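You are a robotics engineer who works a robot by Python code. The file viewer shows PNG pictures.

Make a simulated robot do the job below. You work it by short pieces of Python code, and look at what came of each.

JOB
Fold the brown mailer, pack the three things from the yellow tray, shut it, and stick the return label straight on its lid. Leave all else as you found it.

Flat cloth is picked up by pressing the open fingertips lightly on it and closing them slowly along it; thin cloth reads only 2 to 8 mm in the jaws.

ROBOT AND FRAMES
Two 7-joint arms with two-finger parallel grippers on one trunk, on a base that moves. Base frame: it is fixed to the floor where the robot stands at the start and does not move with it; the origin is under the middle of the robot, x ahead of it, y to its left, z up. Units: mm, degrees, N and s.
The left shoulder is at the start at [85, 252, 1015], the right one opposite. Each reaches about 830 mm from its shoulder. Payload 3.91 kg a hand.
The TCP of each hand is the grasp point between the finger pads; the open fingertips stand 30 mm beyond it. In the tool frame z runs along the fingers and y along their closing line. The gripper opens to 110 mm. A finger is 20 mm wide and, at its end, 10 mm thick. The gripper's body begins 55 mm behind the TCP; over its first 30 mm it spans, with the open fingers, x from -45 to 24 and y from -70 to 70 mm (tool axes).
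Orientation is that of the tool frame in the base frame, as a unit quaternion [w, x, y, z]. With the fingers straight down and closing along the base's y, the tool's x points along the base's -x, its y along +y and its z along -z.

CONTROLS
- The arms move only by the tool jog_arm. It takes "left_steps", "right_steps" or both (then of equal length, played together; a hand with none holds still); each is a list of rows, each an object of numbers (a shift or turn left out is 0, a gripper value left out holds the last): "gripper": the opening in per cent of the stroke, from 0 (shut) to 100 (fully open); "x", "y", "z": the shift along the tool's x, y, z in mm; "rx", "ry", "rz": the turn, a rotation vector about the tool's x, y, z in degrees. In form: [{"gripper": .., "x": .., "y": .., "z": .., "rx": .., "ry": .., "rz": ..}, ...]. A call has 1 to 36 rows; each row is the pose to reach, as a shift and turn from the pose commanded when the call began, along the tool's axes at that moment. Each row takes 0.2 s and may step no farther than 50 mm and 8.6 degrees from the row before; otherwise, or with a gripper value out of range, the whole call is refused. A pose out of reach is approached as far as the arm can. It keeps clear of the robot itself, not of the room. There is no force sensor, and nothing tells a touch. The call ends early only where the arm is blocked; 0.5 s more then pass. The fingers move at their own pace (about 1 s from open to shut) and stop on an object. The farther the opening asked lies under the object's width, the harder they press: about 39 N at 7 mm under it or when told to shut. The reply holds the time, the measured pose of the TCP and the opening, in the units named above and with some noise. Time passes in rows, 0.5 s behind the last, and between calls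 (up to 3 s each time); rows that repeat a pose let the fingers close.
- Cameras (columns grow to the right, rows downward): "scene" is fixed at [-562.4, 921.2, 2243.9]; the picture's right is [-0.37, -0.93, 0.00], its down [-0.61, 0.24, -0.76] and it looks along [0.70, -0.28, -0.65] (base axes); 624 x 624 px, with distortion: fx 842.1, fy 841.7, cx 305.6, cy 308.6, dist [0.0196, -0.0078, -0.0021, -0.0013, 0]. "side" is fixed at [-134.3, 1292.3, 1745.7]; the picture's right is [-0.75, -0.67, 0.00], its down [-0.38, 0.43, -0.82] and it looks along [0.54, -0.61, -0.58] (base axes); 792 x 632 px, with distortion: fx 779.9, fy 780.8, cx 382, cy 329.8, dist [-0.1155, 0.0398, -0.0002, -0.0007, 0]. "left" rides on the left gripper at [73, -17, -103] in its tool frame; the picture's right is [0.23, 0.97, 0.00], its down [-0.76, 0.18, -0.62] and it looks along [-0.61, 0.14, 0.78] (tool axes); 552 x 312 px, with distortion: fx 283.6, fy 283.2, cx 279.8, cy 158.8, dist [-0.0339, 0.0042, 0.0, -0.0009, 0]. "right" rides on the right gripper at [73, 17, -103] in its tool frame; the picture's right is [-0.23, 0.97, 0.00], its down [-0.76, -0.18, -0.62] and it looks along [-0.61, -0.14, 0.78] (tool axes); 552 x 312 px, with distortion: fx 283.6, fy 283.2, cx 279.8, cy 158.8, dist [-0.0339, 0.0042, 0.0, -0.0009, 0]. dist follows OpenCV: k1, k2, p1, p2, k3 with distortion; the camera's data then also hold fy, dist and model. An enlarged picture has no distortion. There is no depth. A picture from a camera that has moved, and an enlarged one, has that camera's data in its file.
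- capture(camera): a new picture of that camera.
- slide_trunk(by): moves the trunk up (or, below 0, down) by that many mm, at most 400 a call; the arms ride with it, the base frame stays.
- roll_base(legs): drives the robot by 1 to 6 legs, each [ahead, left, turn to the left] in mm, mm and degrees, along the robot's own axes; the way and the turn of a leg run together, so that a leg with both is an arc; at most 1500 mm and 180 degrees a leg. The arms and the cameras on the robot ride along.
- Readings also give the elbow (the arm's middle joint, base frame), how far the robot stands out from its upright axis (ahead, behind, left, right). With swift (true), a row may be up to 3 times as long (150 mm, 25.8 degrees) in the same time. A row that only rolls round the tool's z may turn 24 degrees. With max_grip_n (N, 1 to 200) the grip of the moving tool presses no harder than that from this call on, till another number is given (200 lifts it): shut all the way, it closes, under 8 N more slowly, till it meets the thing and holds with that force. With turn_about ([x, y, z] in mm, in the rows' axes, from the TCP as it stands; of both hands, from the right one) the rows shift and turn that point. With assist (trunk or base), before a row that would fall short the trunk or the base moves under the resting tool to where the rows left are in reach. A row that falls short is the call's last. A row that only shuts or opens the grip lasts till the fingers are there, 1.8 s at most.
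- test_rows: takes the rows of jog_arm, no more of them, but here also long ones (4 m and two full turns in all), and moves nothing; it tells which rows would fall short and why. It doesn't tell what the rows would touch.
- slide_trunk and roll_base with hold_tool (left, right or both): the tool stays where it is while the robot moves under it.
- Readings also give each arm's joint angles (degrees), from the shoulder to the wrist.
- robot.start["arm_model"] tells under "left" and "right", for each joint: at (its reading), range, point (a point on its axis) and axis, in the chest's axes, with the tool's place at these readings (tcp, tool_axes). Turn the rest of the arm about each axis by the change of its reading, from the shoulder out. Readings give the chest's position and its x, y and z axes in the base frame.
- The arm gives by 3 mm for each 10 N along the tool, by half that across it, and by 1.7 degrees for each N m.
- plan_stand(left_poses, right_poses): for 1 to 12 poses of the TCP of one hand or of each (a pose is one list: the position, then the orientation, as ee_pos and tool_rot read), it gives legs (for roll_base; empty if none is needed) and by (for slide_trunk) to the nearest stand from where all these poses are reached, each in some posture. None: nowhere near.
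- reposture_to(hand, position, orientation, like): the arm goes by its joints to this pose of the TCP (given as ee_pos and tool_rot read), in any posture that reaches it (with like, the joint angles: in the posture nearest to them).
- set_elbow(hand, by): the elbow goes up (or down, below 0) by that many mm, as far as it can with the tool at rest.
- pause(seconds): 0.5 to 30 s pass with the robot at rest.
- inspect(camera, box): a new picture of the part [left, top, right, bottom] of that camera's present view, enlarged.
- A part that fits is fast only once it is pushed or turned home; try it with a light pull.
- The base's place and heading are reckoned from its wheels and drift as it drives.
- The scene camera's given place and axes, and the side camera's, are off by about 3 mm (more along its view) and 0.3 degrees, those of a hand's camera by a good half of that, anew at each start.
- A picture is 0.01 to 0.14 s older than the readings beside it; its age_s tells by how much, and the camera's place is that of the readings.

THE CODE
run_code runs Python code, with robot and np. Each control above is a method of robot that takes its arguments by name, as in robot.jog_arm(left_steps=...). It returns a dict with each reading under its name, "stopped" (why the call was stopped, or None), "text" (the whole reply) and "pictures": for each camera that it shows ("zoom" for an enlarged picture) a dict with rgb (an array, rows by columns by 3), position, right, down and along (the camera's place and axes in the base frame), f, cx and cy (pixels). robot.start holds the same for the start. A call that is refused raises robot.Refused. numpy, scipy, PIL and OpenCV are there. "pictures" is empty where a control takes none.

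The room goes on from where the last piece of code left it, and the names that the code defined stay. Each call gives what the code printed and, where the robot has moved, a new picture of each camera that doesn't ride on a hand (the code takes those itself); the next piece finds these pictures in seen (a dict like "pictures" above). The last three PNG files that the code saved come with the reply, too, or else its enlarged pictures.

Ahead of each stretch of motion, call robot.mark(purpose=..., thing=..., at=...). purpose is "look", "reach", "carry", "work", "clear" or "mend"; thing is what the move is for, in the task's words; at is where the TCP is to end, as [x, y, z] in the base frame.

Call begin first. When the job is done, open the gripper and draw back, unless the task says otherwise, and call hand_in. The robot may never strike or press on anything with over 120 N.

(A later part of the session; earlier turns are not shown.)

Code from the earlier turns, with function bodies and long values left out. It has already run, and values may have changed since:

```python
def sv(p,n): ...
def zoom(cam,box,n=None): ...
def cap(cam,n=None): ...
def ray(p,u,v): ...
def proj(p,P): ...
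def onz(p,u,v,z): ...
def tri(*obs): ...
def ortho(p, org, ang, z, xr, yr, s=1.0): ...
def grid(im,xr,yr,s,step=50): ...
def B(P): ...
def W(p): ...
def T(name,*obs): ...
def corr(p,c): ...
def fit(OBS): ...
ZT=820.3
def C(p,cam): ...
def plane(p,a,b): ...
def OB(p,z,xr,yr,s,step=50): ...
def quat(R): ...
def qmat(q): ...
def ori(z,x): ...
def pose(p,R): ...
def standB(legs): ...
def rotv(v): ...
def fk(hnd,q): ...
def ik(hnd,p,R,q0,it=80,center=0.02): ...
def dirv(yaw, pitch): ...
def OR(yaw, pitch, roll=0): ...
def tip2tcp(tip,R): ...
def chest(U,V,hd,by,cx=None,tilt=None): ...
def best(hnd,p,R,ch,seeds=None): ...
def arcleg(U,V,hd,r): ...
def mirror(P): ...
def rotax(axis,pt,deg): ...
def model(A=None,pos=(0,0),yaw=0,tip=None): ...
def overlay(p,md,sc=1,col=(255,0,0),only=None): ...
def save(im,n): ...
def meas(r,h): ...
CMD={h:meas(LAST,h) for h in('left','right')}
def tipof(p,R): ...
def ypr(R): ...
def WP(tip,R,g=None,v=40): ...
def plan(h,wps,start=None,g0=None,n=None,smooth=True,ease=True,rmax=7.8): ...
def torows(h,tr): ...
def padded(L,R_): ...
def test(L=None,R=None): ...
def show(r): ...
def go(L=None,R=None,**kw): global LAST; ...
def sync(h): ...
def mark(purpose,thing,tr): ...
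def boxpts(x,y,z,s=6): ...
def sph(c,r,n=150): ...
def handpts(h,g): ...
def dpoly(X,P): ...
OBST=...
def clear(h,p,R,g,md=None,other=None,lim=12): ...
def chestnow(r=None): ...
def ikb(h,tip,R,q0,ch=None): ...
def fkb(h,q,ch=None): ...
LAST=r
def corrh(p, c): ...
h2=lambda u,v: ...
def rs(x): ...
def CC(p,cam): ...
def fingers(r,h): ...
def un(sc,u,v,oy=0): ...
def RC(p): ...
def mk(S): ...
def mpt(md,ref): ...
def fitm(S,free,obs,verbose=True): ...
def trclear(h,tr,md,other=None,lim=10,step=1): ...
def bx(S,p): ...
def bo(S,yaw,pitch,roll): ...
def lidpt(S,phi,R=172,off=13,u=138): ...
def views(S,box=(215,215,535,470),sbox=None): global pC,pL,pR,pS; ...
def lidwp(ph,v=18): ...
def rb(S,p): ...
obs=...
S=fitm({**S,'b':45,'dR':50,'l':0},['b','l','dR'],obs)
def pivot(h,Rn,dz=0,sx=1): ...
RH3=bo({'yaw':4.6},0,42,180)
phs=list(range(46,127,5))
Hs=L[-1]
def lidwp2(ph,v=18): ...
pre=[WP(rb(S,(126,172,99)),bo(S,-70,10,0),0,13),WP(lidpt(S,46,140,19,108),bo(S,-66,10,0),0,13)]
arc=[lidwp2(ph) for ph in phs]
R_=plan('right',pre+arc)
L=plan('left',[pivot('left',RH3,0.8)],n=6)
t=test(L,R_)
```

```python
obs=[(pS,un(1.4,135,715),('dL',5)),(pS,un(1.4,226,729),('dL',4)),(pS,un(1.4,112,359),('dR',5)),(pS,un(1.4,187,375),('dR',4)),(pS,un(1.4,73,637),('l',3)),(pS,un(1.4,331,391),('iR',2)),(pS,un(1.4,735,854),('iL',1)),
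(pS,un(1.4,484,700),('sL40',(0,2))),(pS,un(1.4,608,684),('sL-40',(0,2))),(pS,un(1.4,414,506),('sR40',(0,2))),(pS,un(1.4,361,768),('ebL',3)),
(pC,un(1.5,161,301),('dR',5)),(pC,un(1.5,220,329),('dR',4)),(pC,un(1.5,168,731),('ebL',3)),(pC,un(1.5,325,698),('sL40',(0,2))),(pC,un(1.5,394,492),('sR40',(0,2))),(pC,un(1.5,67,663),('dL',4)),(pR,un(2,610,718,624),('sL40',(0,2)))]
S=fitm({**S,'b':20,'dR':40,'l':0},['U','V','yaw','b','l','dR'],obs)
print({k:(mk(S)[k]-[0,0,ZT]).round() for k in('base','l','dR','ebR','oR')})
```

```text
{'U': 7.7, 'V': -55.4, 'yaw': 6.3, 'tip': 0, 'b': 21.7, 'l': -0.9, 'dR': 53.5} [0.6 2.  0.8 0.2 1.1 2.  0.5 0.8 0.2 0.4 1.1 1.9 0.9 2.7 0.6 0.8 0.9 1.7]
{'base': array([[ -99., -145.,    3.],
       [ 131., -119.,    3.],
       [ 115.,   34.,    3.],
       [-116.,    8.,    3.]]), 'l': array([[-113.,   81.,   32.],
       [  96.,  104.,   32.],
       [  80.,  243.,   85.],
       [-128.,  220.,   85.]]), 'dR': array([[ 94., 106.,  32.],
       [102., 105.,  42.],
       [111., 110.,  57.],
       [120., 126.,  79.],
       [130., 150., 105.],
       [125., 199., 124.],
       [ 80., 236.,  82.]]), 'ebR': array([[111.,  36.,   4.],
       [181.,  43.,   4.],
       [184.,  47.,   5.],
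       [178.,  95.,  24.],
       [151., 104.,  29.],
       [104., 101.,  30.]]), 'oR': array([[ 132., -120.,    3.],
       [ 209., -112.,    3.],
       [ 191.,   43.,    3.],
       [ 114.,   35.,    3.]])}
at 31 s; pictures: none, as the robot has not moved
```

```python
robot.mark(purpose='mend',thing='back wall of the brown mailer',at=[float(v) for v in W(CMD['right'][0]+[0,70,0])])
r=robot.roll_base(legs=[[70,0,0]],hold_tool='left'); LAST=r; print(r['text'])
CMD['right']=meas(r,'right'); show(r)
views(S,(215,215,535,470))
```

```text
time_s: 32.9
left_ee_pos: [638.8, 283.8, 851.5]
left_tool_rot: [0.375, -0.389, 0.823, 0.177]
left_opening: 110.0
left_joint angles: [74.4, -4.7, -105.7, 94.3, 10.6, -98.6, 109.2]
left_elbow: [369.2, 416.5, 1035.9]
right_ee_pos: [790.5, 298.2, 921.5]
right_tool_rot: [-0.578, 0.244, 0.756, 0.184]
right_opening: 0.0
right_joint angles: [63.4, 41.5, -58.3, 67.3, -41.6, 74.7, -98.0]
right_elbow: [802.5, -74.1, 1046.1]
trunk travel left (down, up): [-473.0, 41.0]
robot x, y, heading: [308.3, 53.8, 47.5]
stands out: [575.0, 280.0, 311.0, 529.0]
chest position: [317.0, 68.4, 1223.5]
chest axes: [[0.648, 0.7058, -0.2862], [-0.7367, 0.6763, -0.0001], [0.1935, 0.2109, 0.9582]]
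left tip [ 11.8 -44.5  11.5] ypr [ -4.6  41.  180. ] meas-cmd [ 0.6 -1.1  6.5] [ 1.   0.1 -0. ] open 110.0 q [  74.   -5. -106.   94.   11.  -99.  109.] elb [-273. -159. 1036.]
right tip [84.1 44.4 93.3] ypr [-98.5  15.3   0.2] meas-cmd [0. 0. 0.] [0. 0. 0.] open 0.0 q [ 63.  42. -58.  67. -42.  75. -98.] elb [ 380. -211. 1046.]
t 32.9 stopped None chest [ -68. -446. 1224.]
at 33 s; pictures: scene, side, a.png, b.png
```

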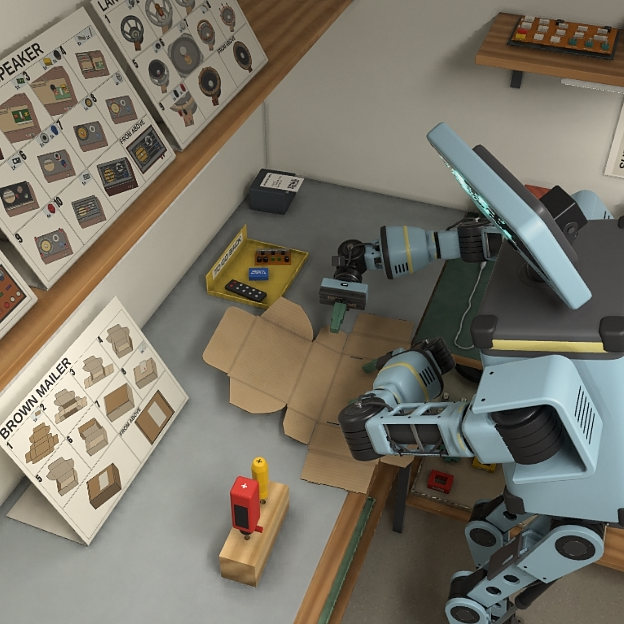

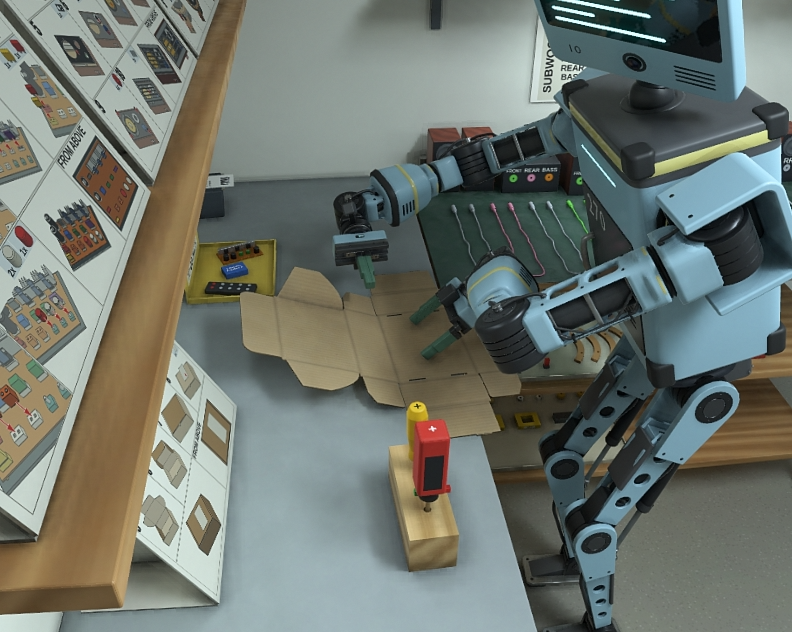

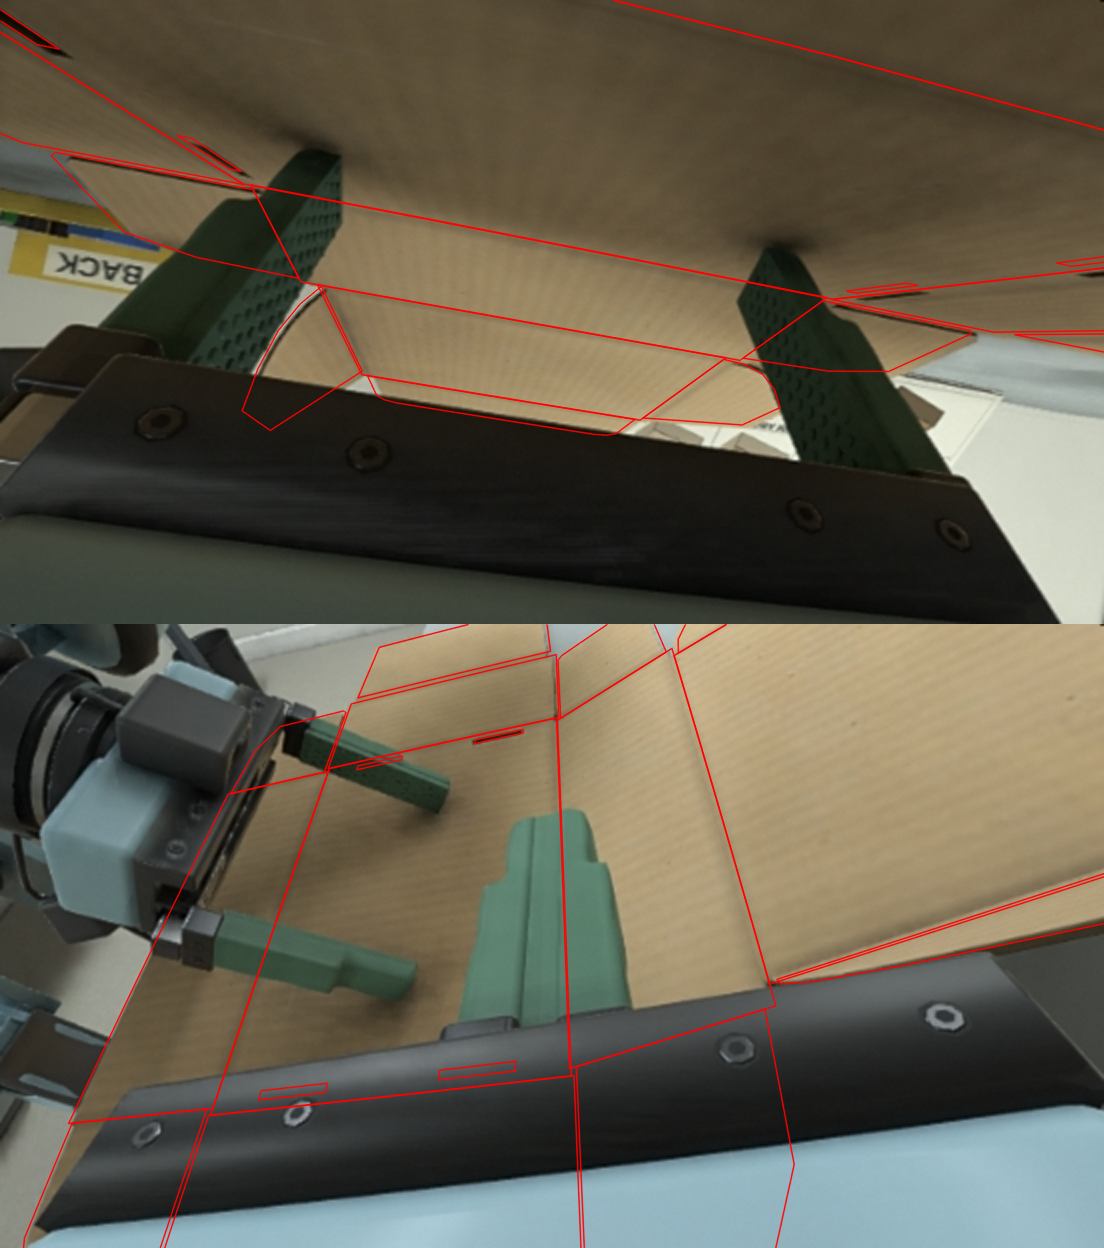

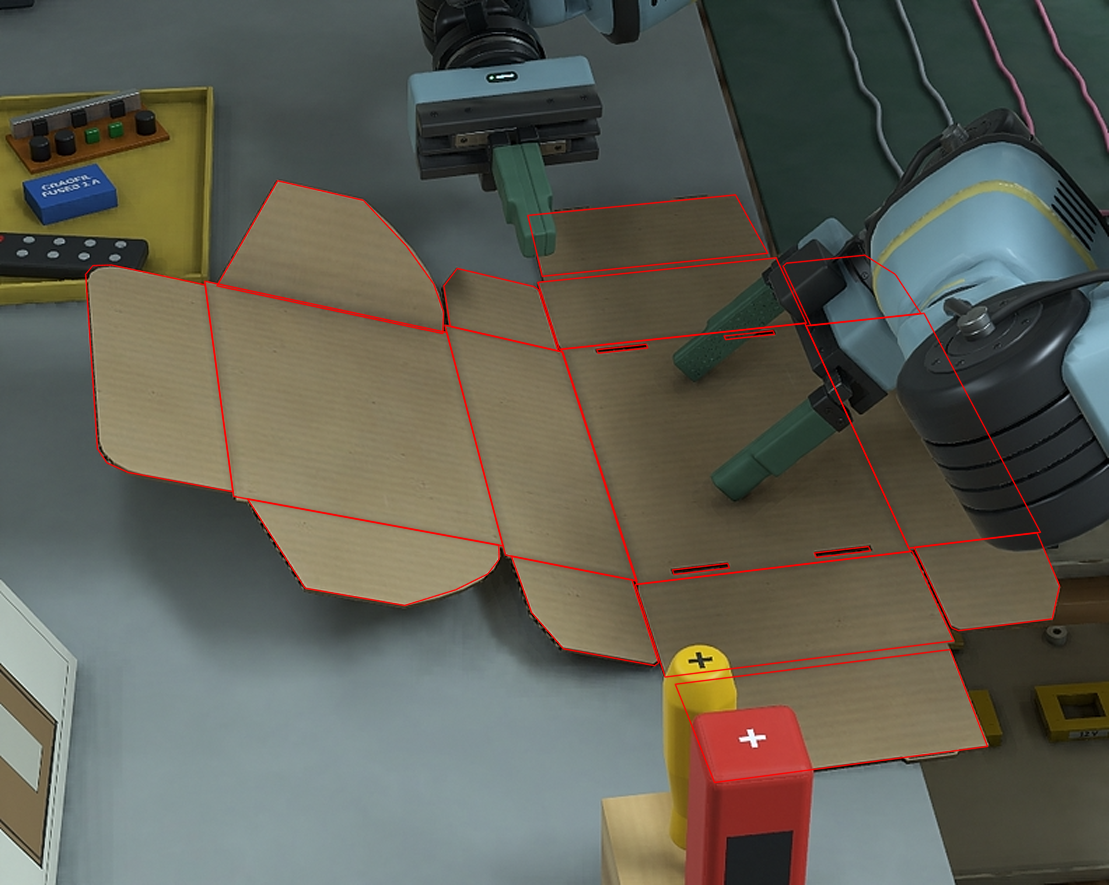

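```python
def armclear(h,q,md,ch=None):
    _,_,pts=fkb(h,q,ch); e,w=pts[3],pts[5]; out={}
    ts=np.linspace(0,1,16); rad=np.interp(ts,[0,.15,.3,.5,.75,.88,1],[68,55,48,68,68,50,55]); X=e+ts[:,None]*(w-e)
    for n,P in md.items():
        if n[0]=='s': continue
        d=(dpoly(X,P)-rad).min()
        if d<15: out['arm-'+n]=round(float(d))
    for n,bx_ in OBST.items():
        lo,hi=np.array(bx_).T; d=(np.linalg.norm(np.maximum(np.maximum(lo-X,X-hi),0),axis=1)-rad).min()
        if d<25: out['arm-'+n]=round(float(d))
    return out
RH3=bo(S,0,42,180)
L=plan('left',[WP(bx(S,(0,0,19)),RH3,None,12),WP(bx(S,(0,-20,17)),RH3,None,15),WP(bx(S,(0,-25,6)),RH3,None,6)])
def lidwp3(ph,v=18):
    k=[22,45,70,90,115,145,170]; f=lambda a:np.interp(ph,k,a)
    return WP(lidpt(S,ph,f([150,140,122,100,70,58,55]),f([21,16,13,13,13,13,13]),f([86,85,84,84,92,92,92])),bo(S,f([-70,-76,-88,-98,-108,-105,-100]),f([13,8,6,8,22,38,50]),f([12,10,0,0,0,0,0])),0,v)
pre=[WP(rb(S,(175,125,90)),bo(S,-85,15,0),0,30),WP(rb(S,(185,190,50)),bo(S,-72,14,10),0,30),WP(rb(S,(130,215,33)),bo(S,-70,14,12),0,20)]
phs=list(range(22,147,6))+[146]; arc=[lidwp3(ph) for ph in phs]
R0_=plan('right',pre+arc[:1]); R_=plan('right',arc[1:],start=R0_[-1][:2],g0=0)
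t=test(L,R0_+R_); Hs=L[-1]
trclear('right',R0_,mk(S),None,8)
qH=ikb('left',tipof(*Hs[:2]),Hs[1],LAST['left_joint angles'])[0]; print(qH.round())
for w,ph in zip(arc,phs):
    m=mk({**S,'b':ph,'l':min(2,127-ph)}); print(ph,tipof(*w[:2]).round(),clear('right',w[0],w[1],0,m,Hs,8),clear('left',*Hs,{k:v for k,v in m.items() if k in ('b','l','t','f','dR','dL')},None,12),armclear('left',qH,m))
```

```text
every row is in reach
0 [103.  48.  93.] {}
1 [135.  59.  93.] {}
2 [158.  74.  91.] {}
3 [165.  92.  89.] {}
4 [167. 120.  73.] {}
5 [168. 147.  54.] {}
6 [164. 158.  45.] {}
7 [148. 165.  39.] {}
8 [126. 169.  34.] {'body-bench': 8}
9 [107. 172.  33.] {'body-bench': 6}
10 [ 90. 174.  34.] {'body-bench': 6}
11 [ 74. 175.  36.] {'fing-l': 2, 'fing-dR': 1, 'body-bench': 8}
12 [ 66. 176.  38.] {'fing-l': 0, 'fing-dR': 1, 'body-ebR': 7}
[ 23. -10. -63.  98. -42. -89.  62.]
22 [ 66. 176.  38.] {'fing-l': 0, 'fing-dR': 1, 'body-ebR': 7} {'fing-bench': -1} {}
28 [ 66. 168.  53.] {'fing-l': 0, 'fing-dR': 1, 'body-ebR': 5} {'fing-bench': -1} {}
34 [ 67. 159.  67.] {'fing-l': 0, 'fing-dR': 0, 'body-ebR': 7} {'fing-bench': -1} {}
40 [ 68. 149.  80.] {'fing-l': 0, 'fing-dR': 0} {'fing-bench': -1} {}
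46 [ 69. 137.  91.] {'fing-l': 0, 'fing-dR': 0} {'fing-bench': -1} {}
52 [ 70. 124.  99.] {'fing-l': 0, 'fing-dR': 0} {'fing-bench': -1} {}
58 [ 71. 110. 105.] {'fing-l': 0, 'fing-dR': 1} {'fing-bench': -1} {}
64 [ 73.  97. 109.] {'fing-l': 0, 'fing-dR': 0} {'fing-bench': -1} {}
70 [ 74.  83. 112.] {'fing-l': 1, 'fing-dR': 1} {'fing-bench': -1} {}
76 [ 75.  70. 110.] {'fing-l': 1, 'fing-dR': 1} {'fing-bench': -1} {}
82 [ 77.  57. 107.] {'fing-l': 1, 'fing-dR': 1} {'fing-bench': -1} {}
88 [ 78.  46. 103.] {'fing-l': 3, 'fing-dR': 3} {'fing-bench': -1} {}
94 [80. 36. 97.] {'fing-l': 4, 'fing-dR': 6} {'fing-bench': -1} {}
100 [83. 27. 90.] {'fing-b': 4, 'fing-l': 3, 'fing-dR': 7} {'fing-bench': -1} {}
106 [86. 20. 83.] {'fing-b': 3, 'fing-l': 3, 'fing-dR': 7} {'fing-bench': -1} {}
112 [88. 15. 75.] {'fing-b': 2, 'fing-l': 5, 'fing-ebR': 8} {'fing-bench': -1} {}
118 [90. 10. 68.] {'fing-b': 2, 'fing-l': 7} {'fing-bench': -1} {}
124 [91.  4. 64.] {'fing-b': 2, 'fing-l': 8} {'fing-bench': -1} {}
130 [91. -1. 59.] {'fing-b': 2} {'fing-bench': -1} {}
136 [92. -5. 54.] {'fing-b': 2} {'fing-bench': -1} {}
142 [92. -8. 48.] {'fing-b': 3} {'fing-bench': -1} {}
146 [ 92. -10.  45.] {'fing-b': 3} {'fing-bench': -1} {}
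at 33 s; pictures: scene, side
```

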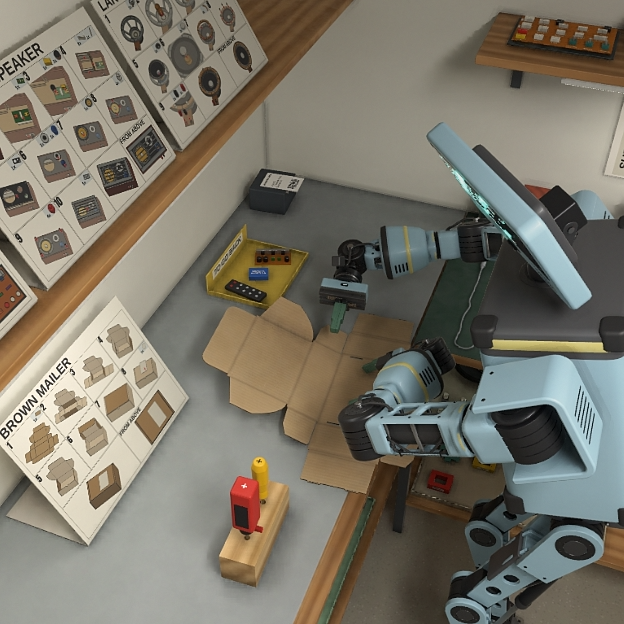

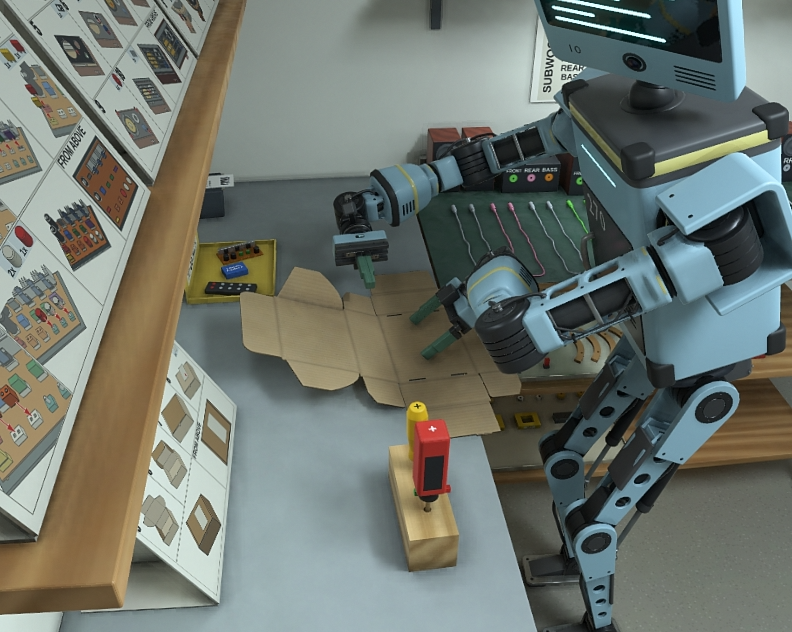

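```python
mark('mend','back wall of the brown mailer',R0_)
r=go(L,R0_)
views(S,(215,215,535,470))
```

```text
left tip [ 12.3 -80.5  11.2] ypr [ -6.1  41.2 179.8] meas-cmd [ 1.8 -0.6  4.8] [ 0.9 -0.  -0.1] open 110.0 q [  72.   -6. -107.   98.   10. -105.  112.] elb [-265. -166. 1026.]
right tip [ 66.9 176.2  39.8] ypr [-76.4  12.9  11.7] meas-cmd [1.4 0.6 1.5] [0.3 0.1 0.1] open 0.0 q [ 69.  21. -54.  29. -41.  68. -96.] elb [ 274. -157. 1035.]
t 36.0 stopped None chest [ -68. -446. 1223.]
at 36 s; pictures: scene, side, a.png, b.png
```

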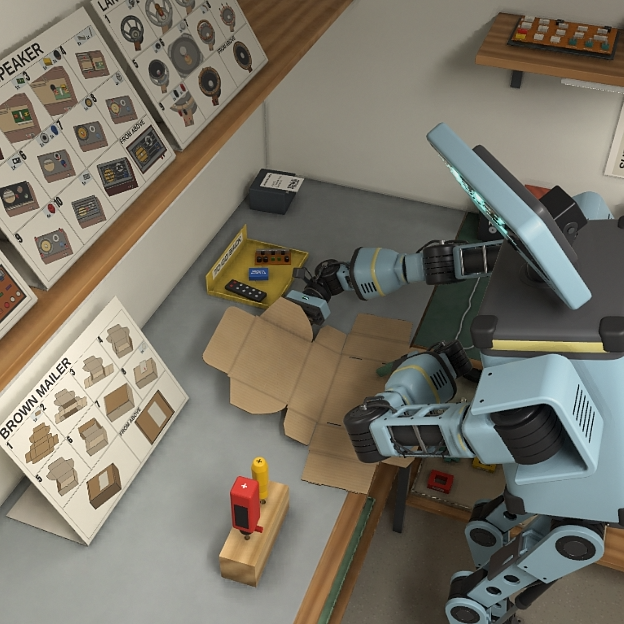

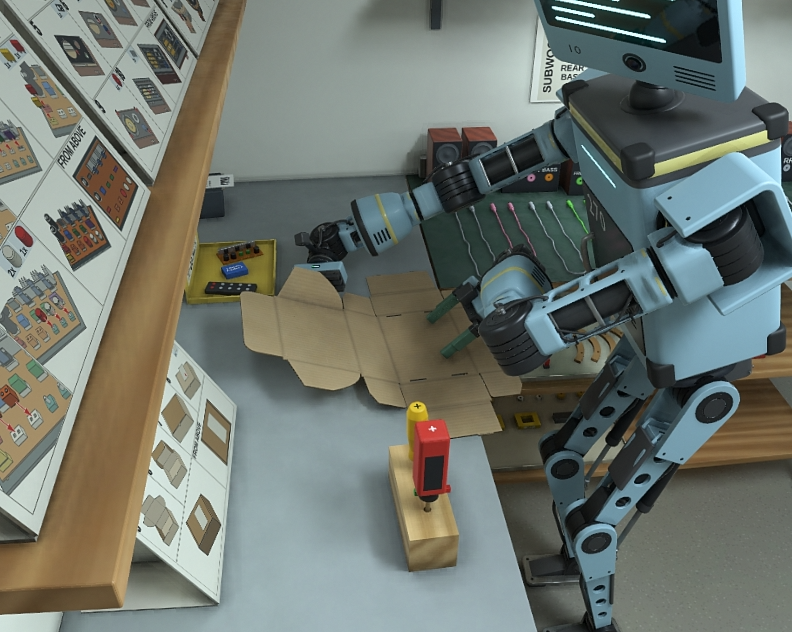

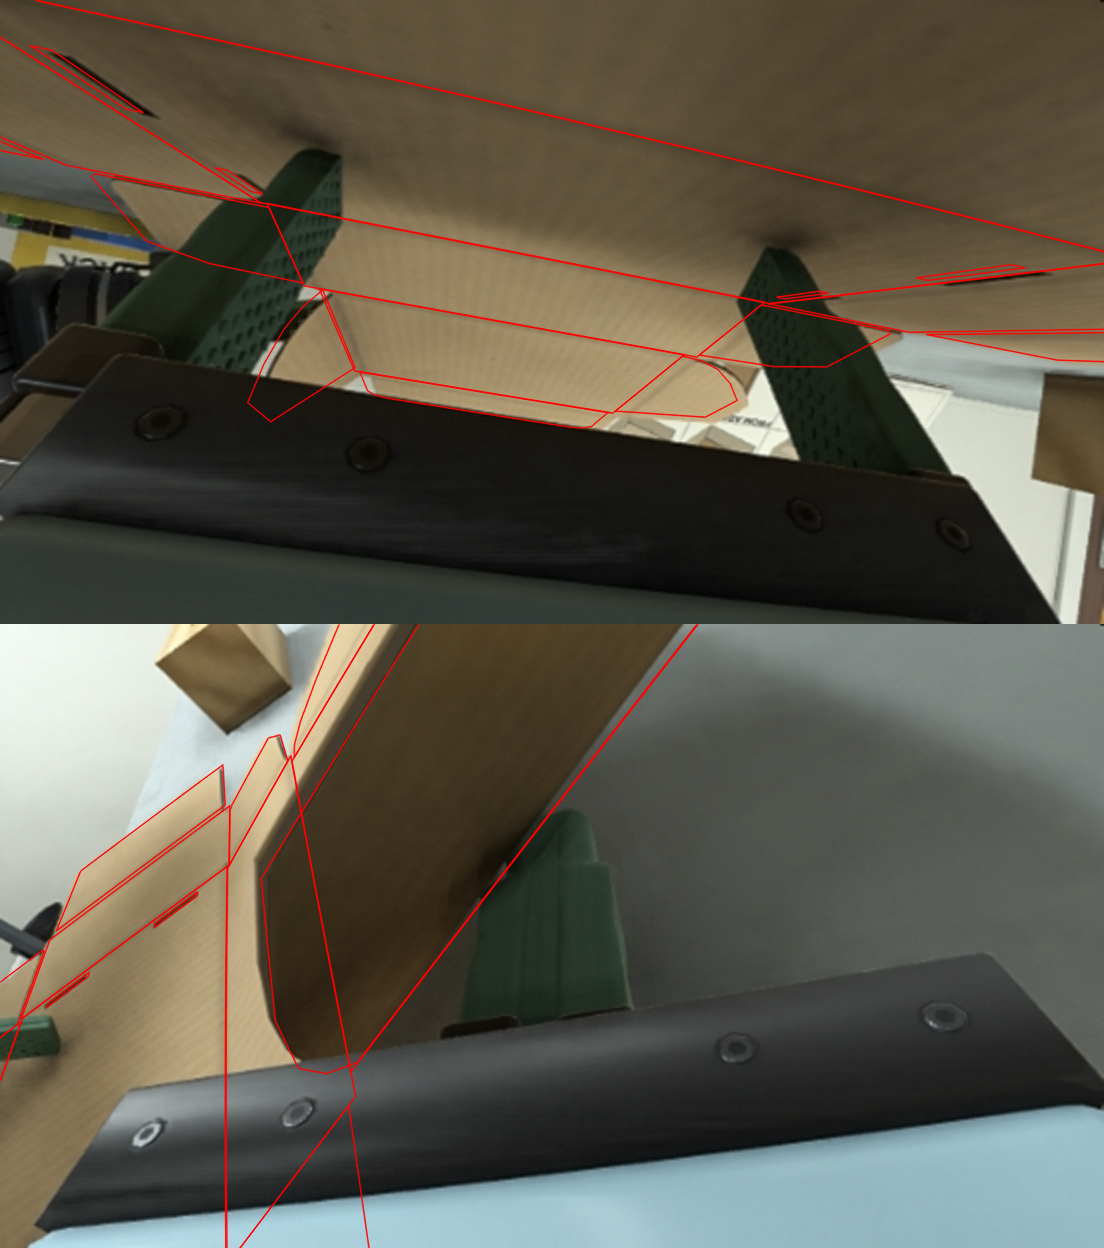

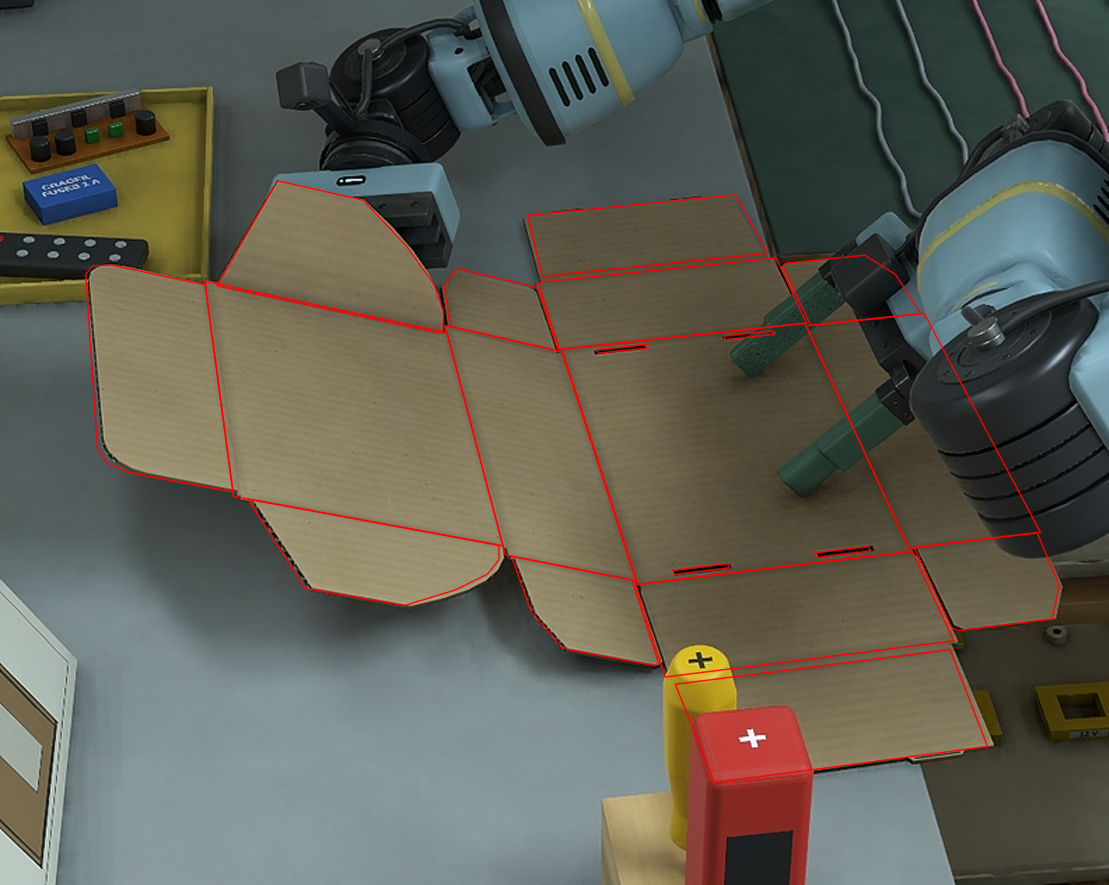

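```python
S.update(U=5.3,V=-55.8,yaw=6.8)
CMD['right']=meas(LAST,'right')
phs=list(range(28,147,6))+[146]
R_=plan('right',[lidwp3(ph,16) for ph in phs]); t=test(None,R_)
if 'every row' in t['text']:
    mark('work','back wall of the brown mailer',R_)
    r=go(None,R_)
    views({**S,'b':144,'l':-15},(300,150,580,440),(270,200,490,500))
```

```text
every row is in reach
left tip [ 12.4 -81.   11.2] ypr [ -6.   41.3 179.8] meas-cmd [ 1.9 -1.   4.9] [ 0.7 -0.1 -0.1] open 110.0 q [  72.   -6. -107.   98.   10. -105.  112.] elb [-264. -168. 1026.]
right tip [88.6 -9.9 44.5] ypr [-112.    38.2    0.3] meas-cmd [-0.8  0.2 -0.3] [-0.4  0.2  0.2] open 0.0 q [ 67.  45. -65.  80. -63.  75. -90.] elb [ 392. -215. 1065.]
t 39.5 stopped None chest [ -69. -447. 1225.]
at 39 s; pictures: scene, side, a.png, b.png, c.png
```

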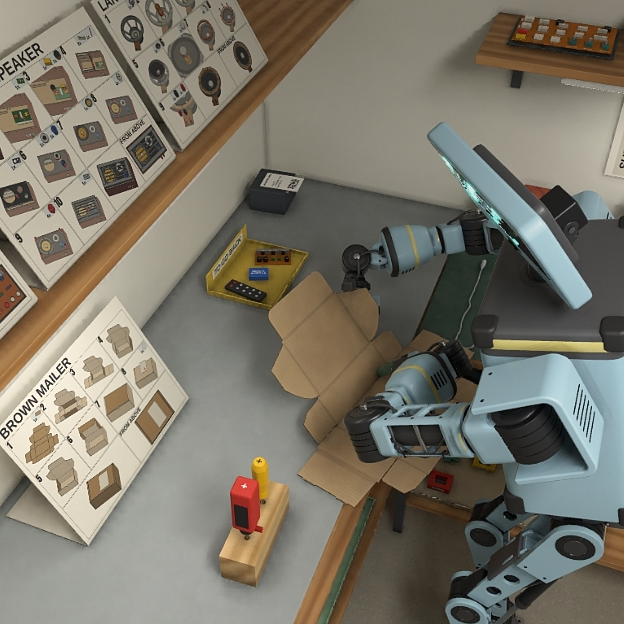

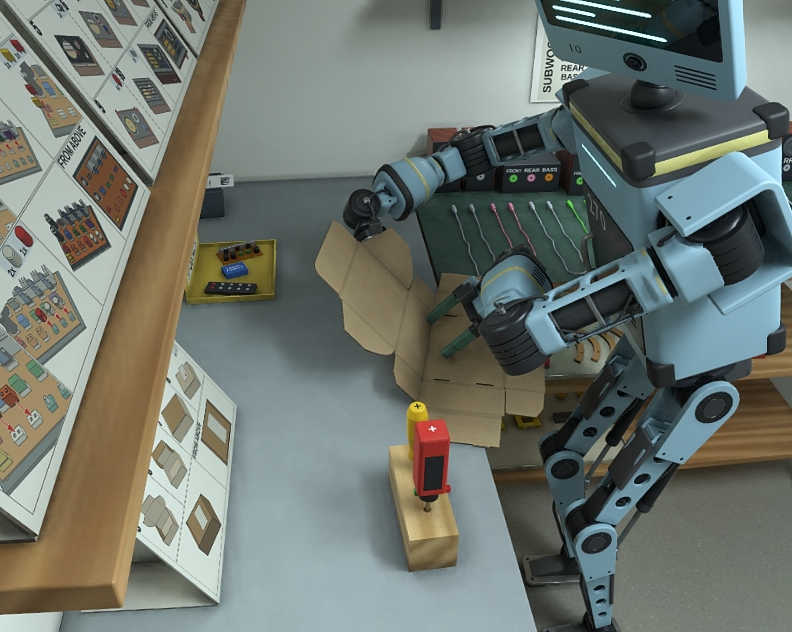

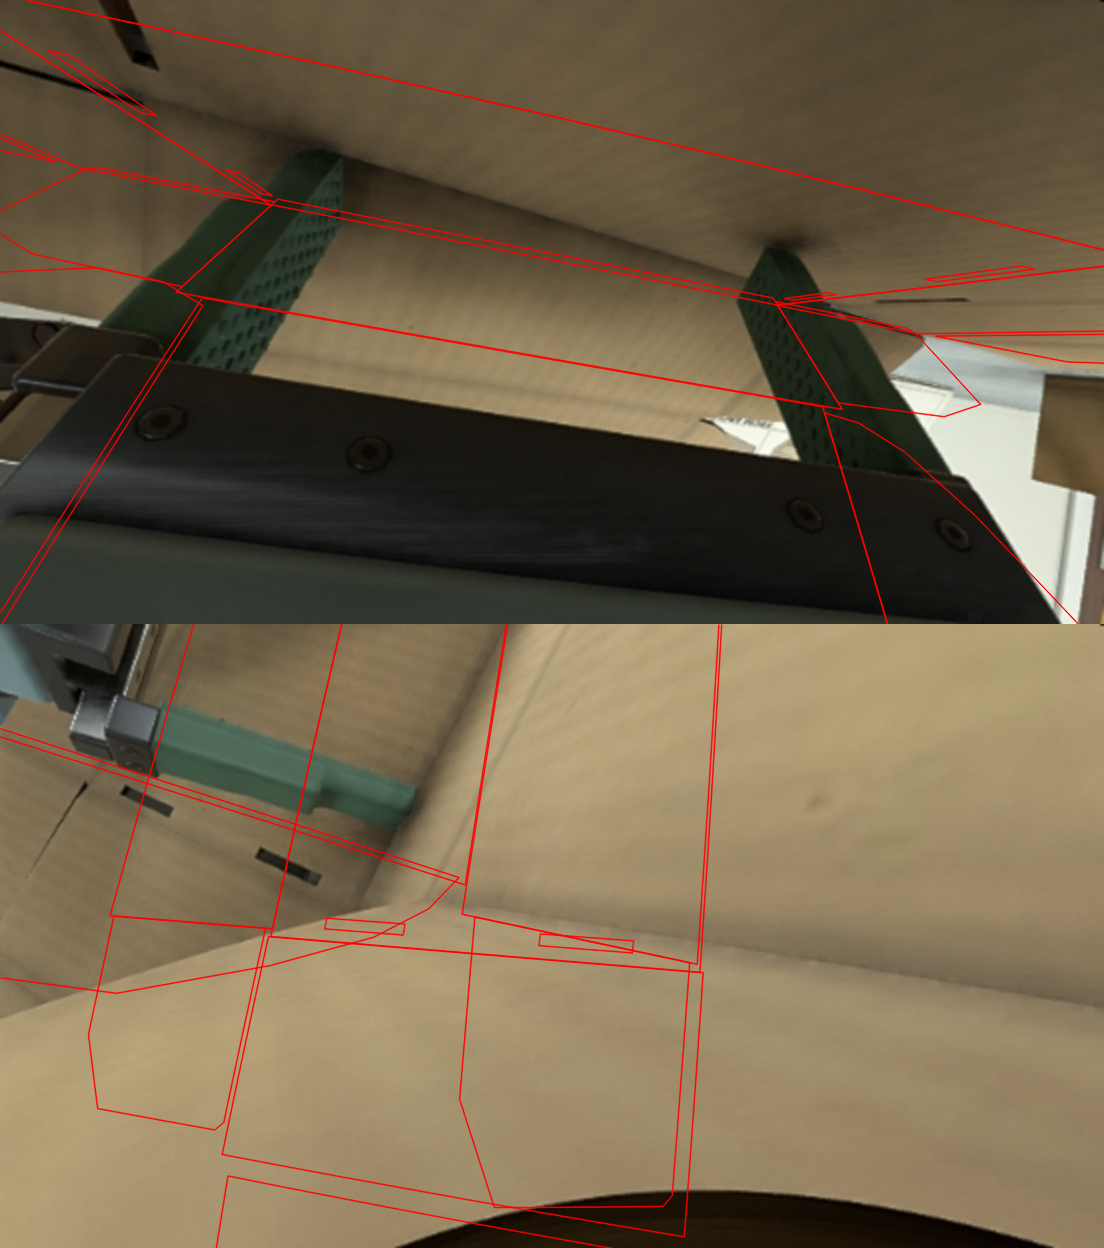

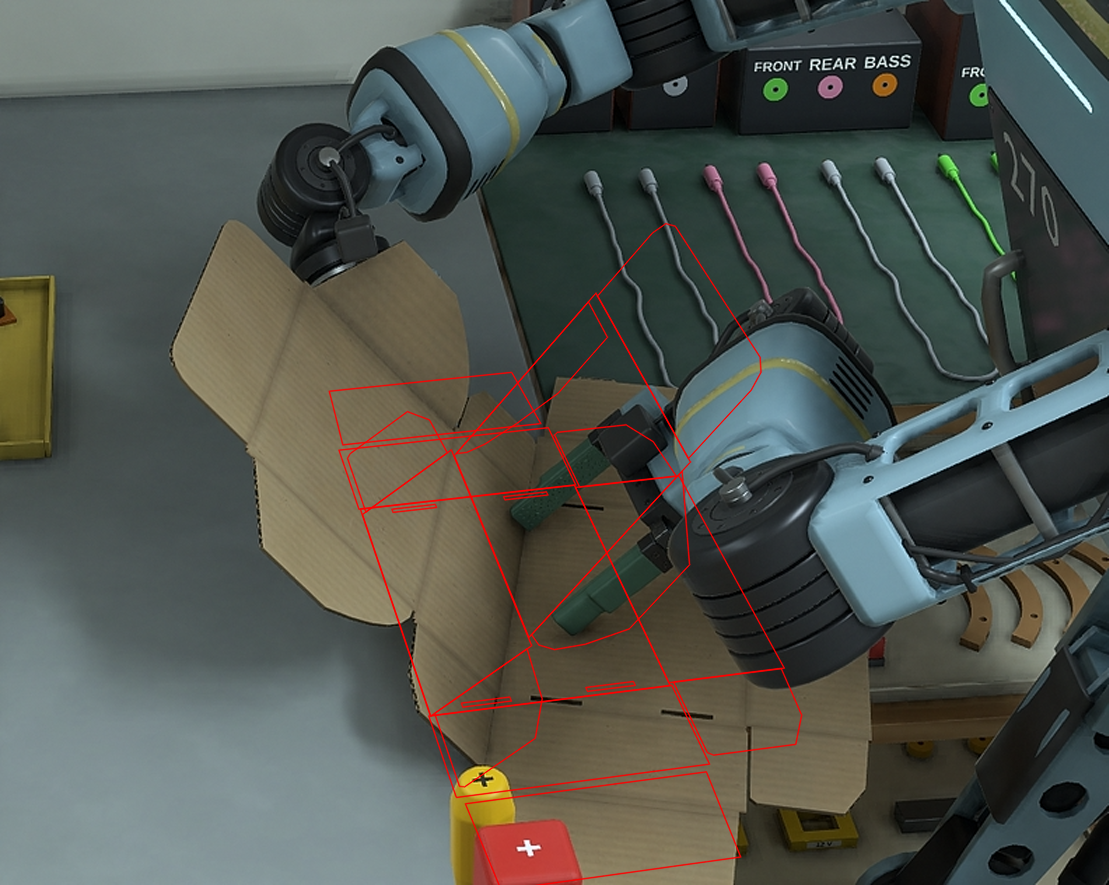

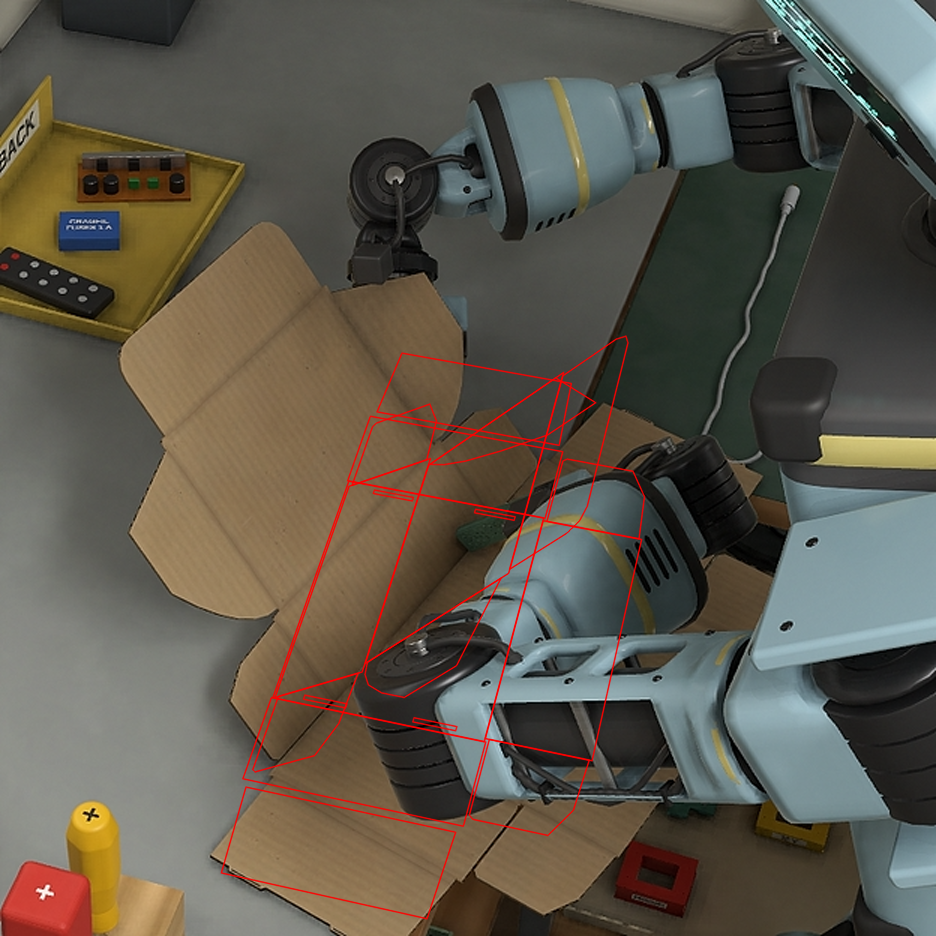

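```python
obs=[(pS,un(1.4,261,548),('dL',5)),(pS,un(1.4,326,608),('dL',4)),(pS,un(1.4,403,241),('dR',5)),(pS,un(1.4,455,294),('dR',4)),(pS,un(1.4,247,444),('l',3)),(pS,un(1.4,555,378),('iR',2)),
(pS,un(1.4,556,701),('sL40',(0,2))),(pS,un(1.4,687,715),('sL-40',(0,2))),(pS,un(1.4,583,507),('sR40',(0,2))),(pS,un(1.4,415,711),('ebL',3)),(pS,un(1.4,848,811),('efL',3)),
(pC,un(1.5,423,274),('dR',5)),(pC,un(1.5,231,701),('ebL',3)),(pC,un(1.5,130,534),('dL',5)),(pC,un(1.5,170,593),('dL',4)),(pC,un(1.5,211,856),('iL',2)),(pC,un(1.5,544,913),('efL',3)),(pC,un(1.5,603,404),('iR',2)),
(pR,un(2,289,867,624),('sR40',(0,2))),(pR,un(2,147,802,624),('sR-40',(0,2)))]
S=fitm({**S,'U':0,'V':-130,'yaw':-13,'b':55,'dR':50,'l':0},['U','V','yaw','b','l','dR','dL'],obs)
md=mk(S); print({k:(md[k]-[0,0,ZT]).round() for k in('base','l','dR','ebR','iR')})
print(clear('right',*meas(LAST,'right'),0,md),clear('left',*meas(LAST,'left'),100,md))
save(overlay(pC,md,1.5),'c.png');save(overlay(pS,md,1.4),'b.png');save(np.vstack([overlay(pL,md,2),overlay(pR,md,2)]),'a.png')
```

```text
{'U': -12.3, 'V': -134.9, 'yaw': -12.5, 'tip': 0, 'b': 46.3, 'l': 1.1, 'dR': 52.5, 'dL': 0.3} [1.  0.8 0.5 0.9 3.2 2.1 0.4 2.3 1.9 3.5 3.6 1.3 1.3 0.2 2.4 0.4 3.5 0.8 0.8 0.4]
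{'base': array([[-142., -185.,    3.],
       [  84., -235.,    3.],
       [ 118.,  -85.,    3.],
       [-109.,  -35.,    3.]]), 'l': array([[-87.,  14.,  59.],
       [118., -31.,  59.],
       [140.,  68., 169.],
       [-65., 113., 169.]]), 'dR': array([[118., -29.,  60.],
       [124., -37.,  68.],
       [132., -41.,  83.],
       [144., -41., 109.],
       [159., -35., 143.],
       [166.,   0., 182.],
       [138.,  64., 163.]]), 'ebR': array([[115., -83.,   5.],
       [183., -98.,   5.],
       [187., -97.,   7.],
       [194., -62.,  44.],
       [171., -48.,  54.],
       [126., -35.,  56.]]), 'iR': array([[ 167., -250.,    3.],
       [ 241., -263.,    3.],
       [ 272., -126.,    3.],
       [ 199., -106.,    3.]])}
{'fing-b': 6, 'fing-l': 0, 'fing-dR': 1, 'body-l': 3, 'body-dR': 3, 'cam-dR': 1} {'fing-bench': 3, 'fing-base': 0, 'fing-b': 4}
at 39 s; pictures: c.png, b.png, a.png
```

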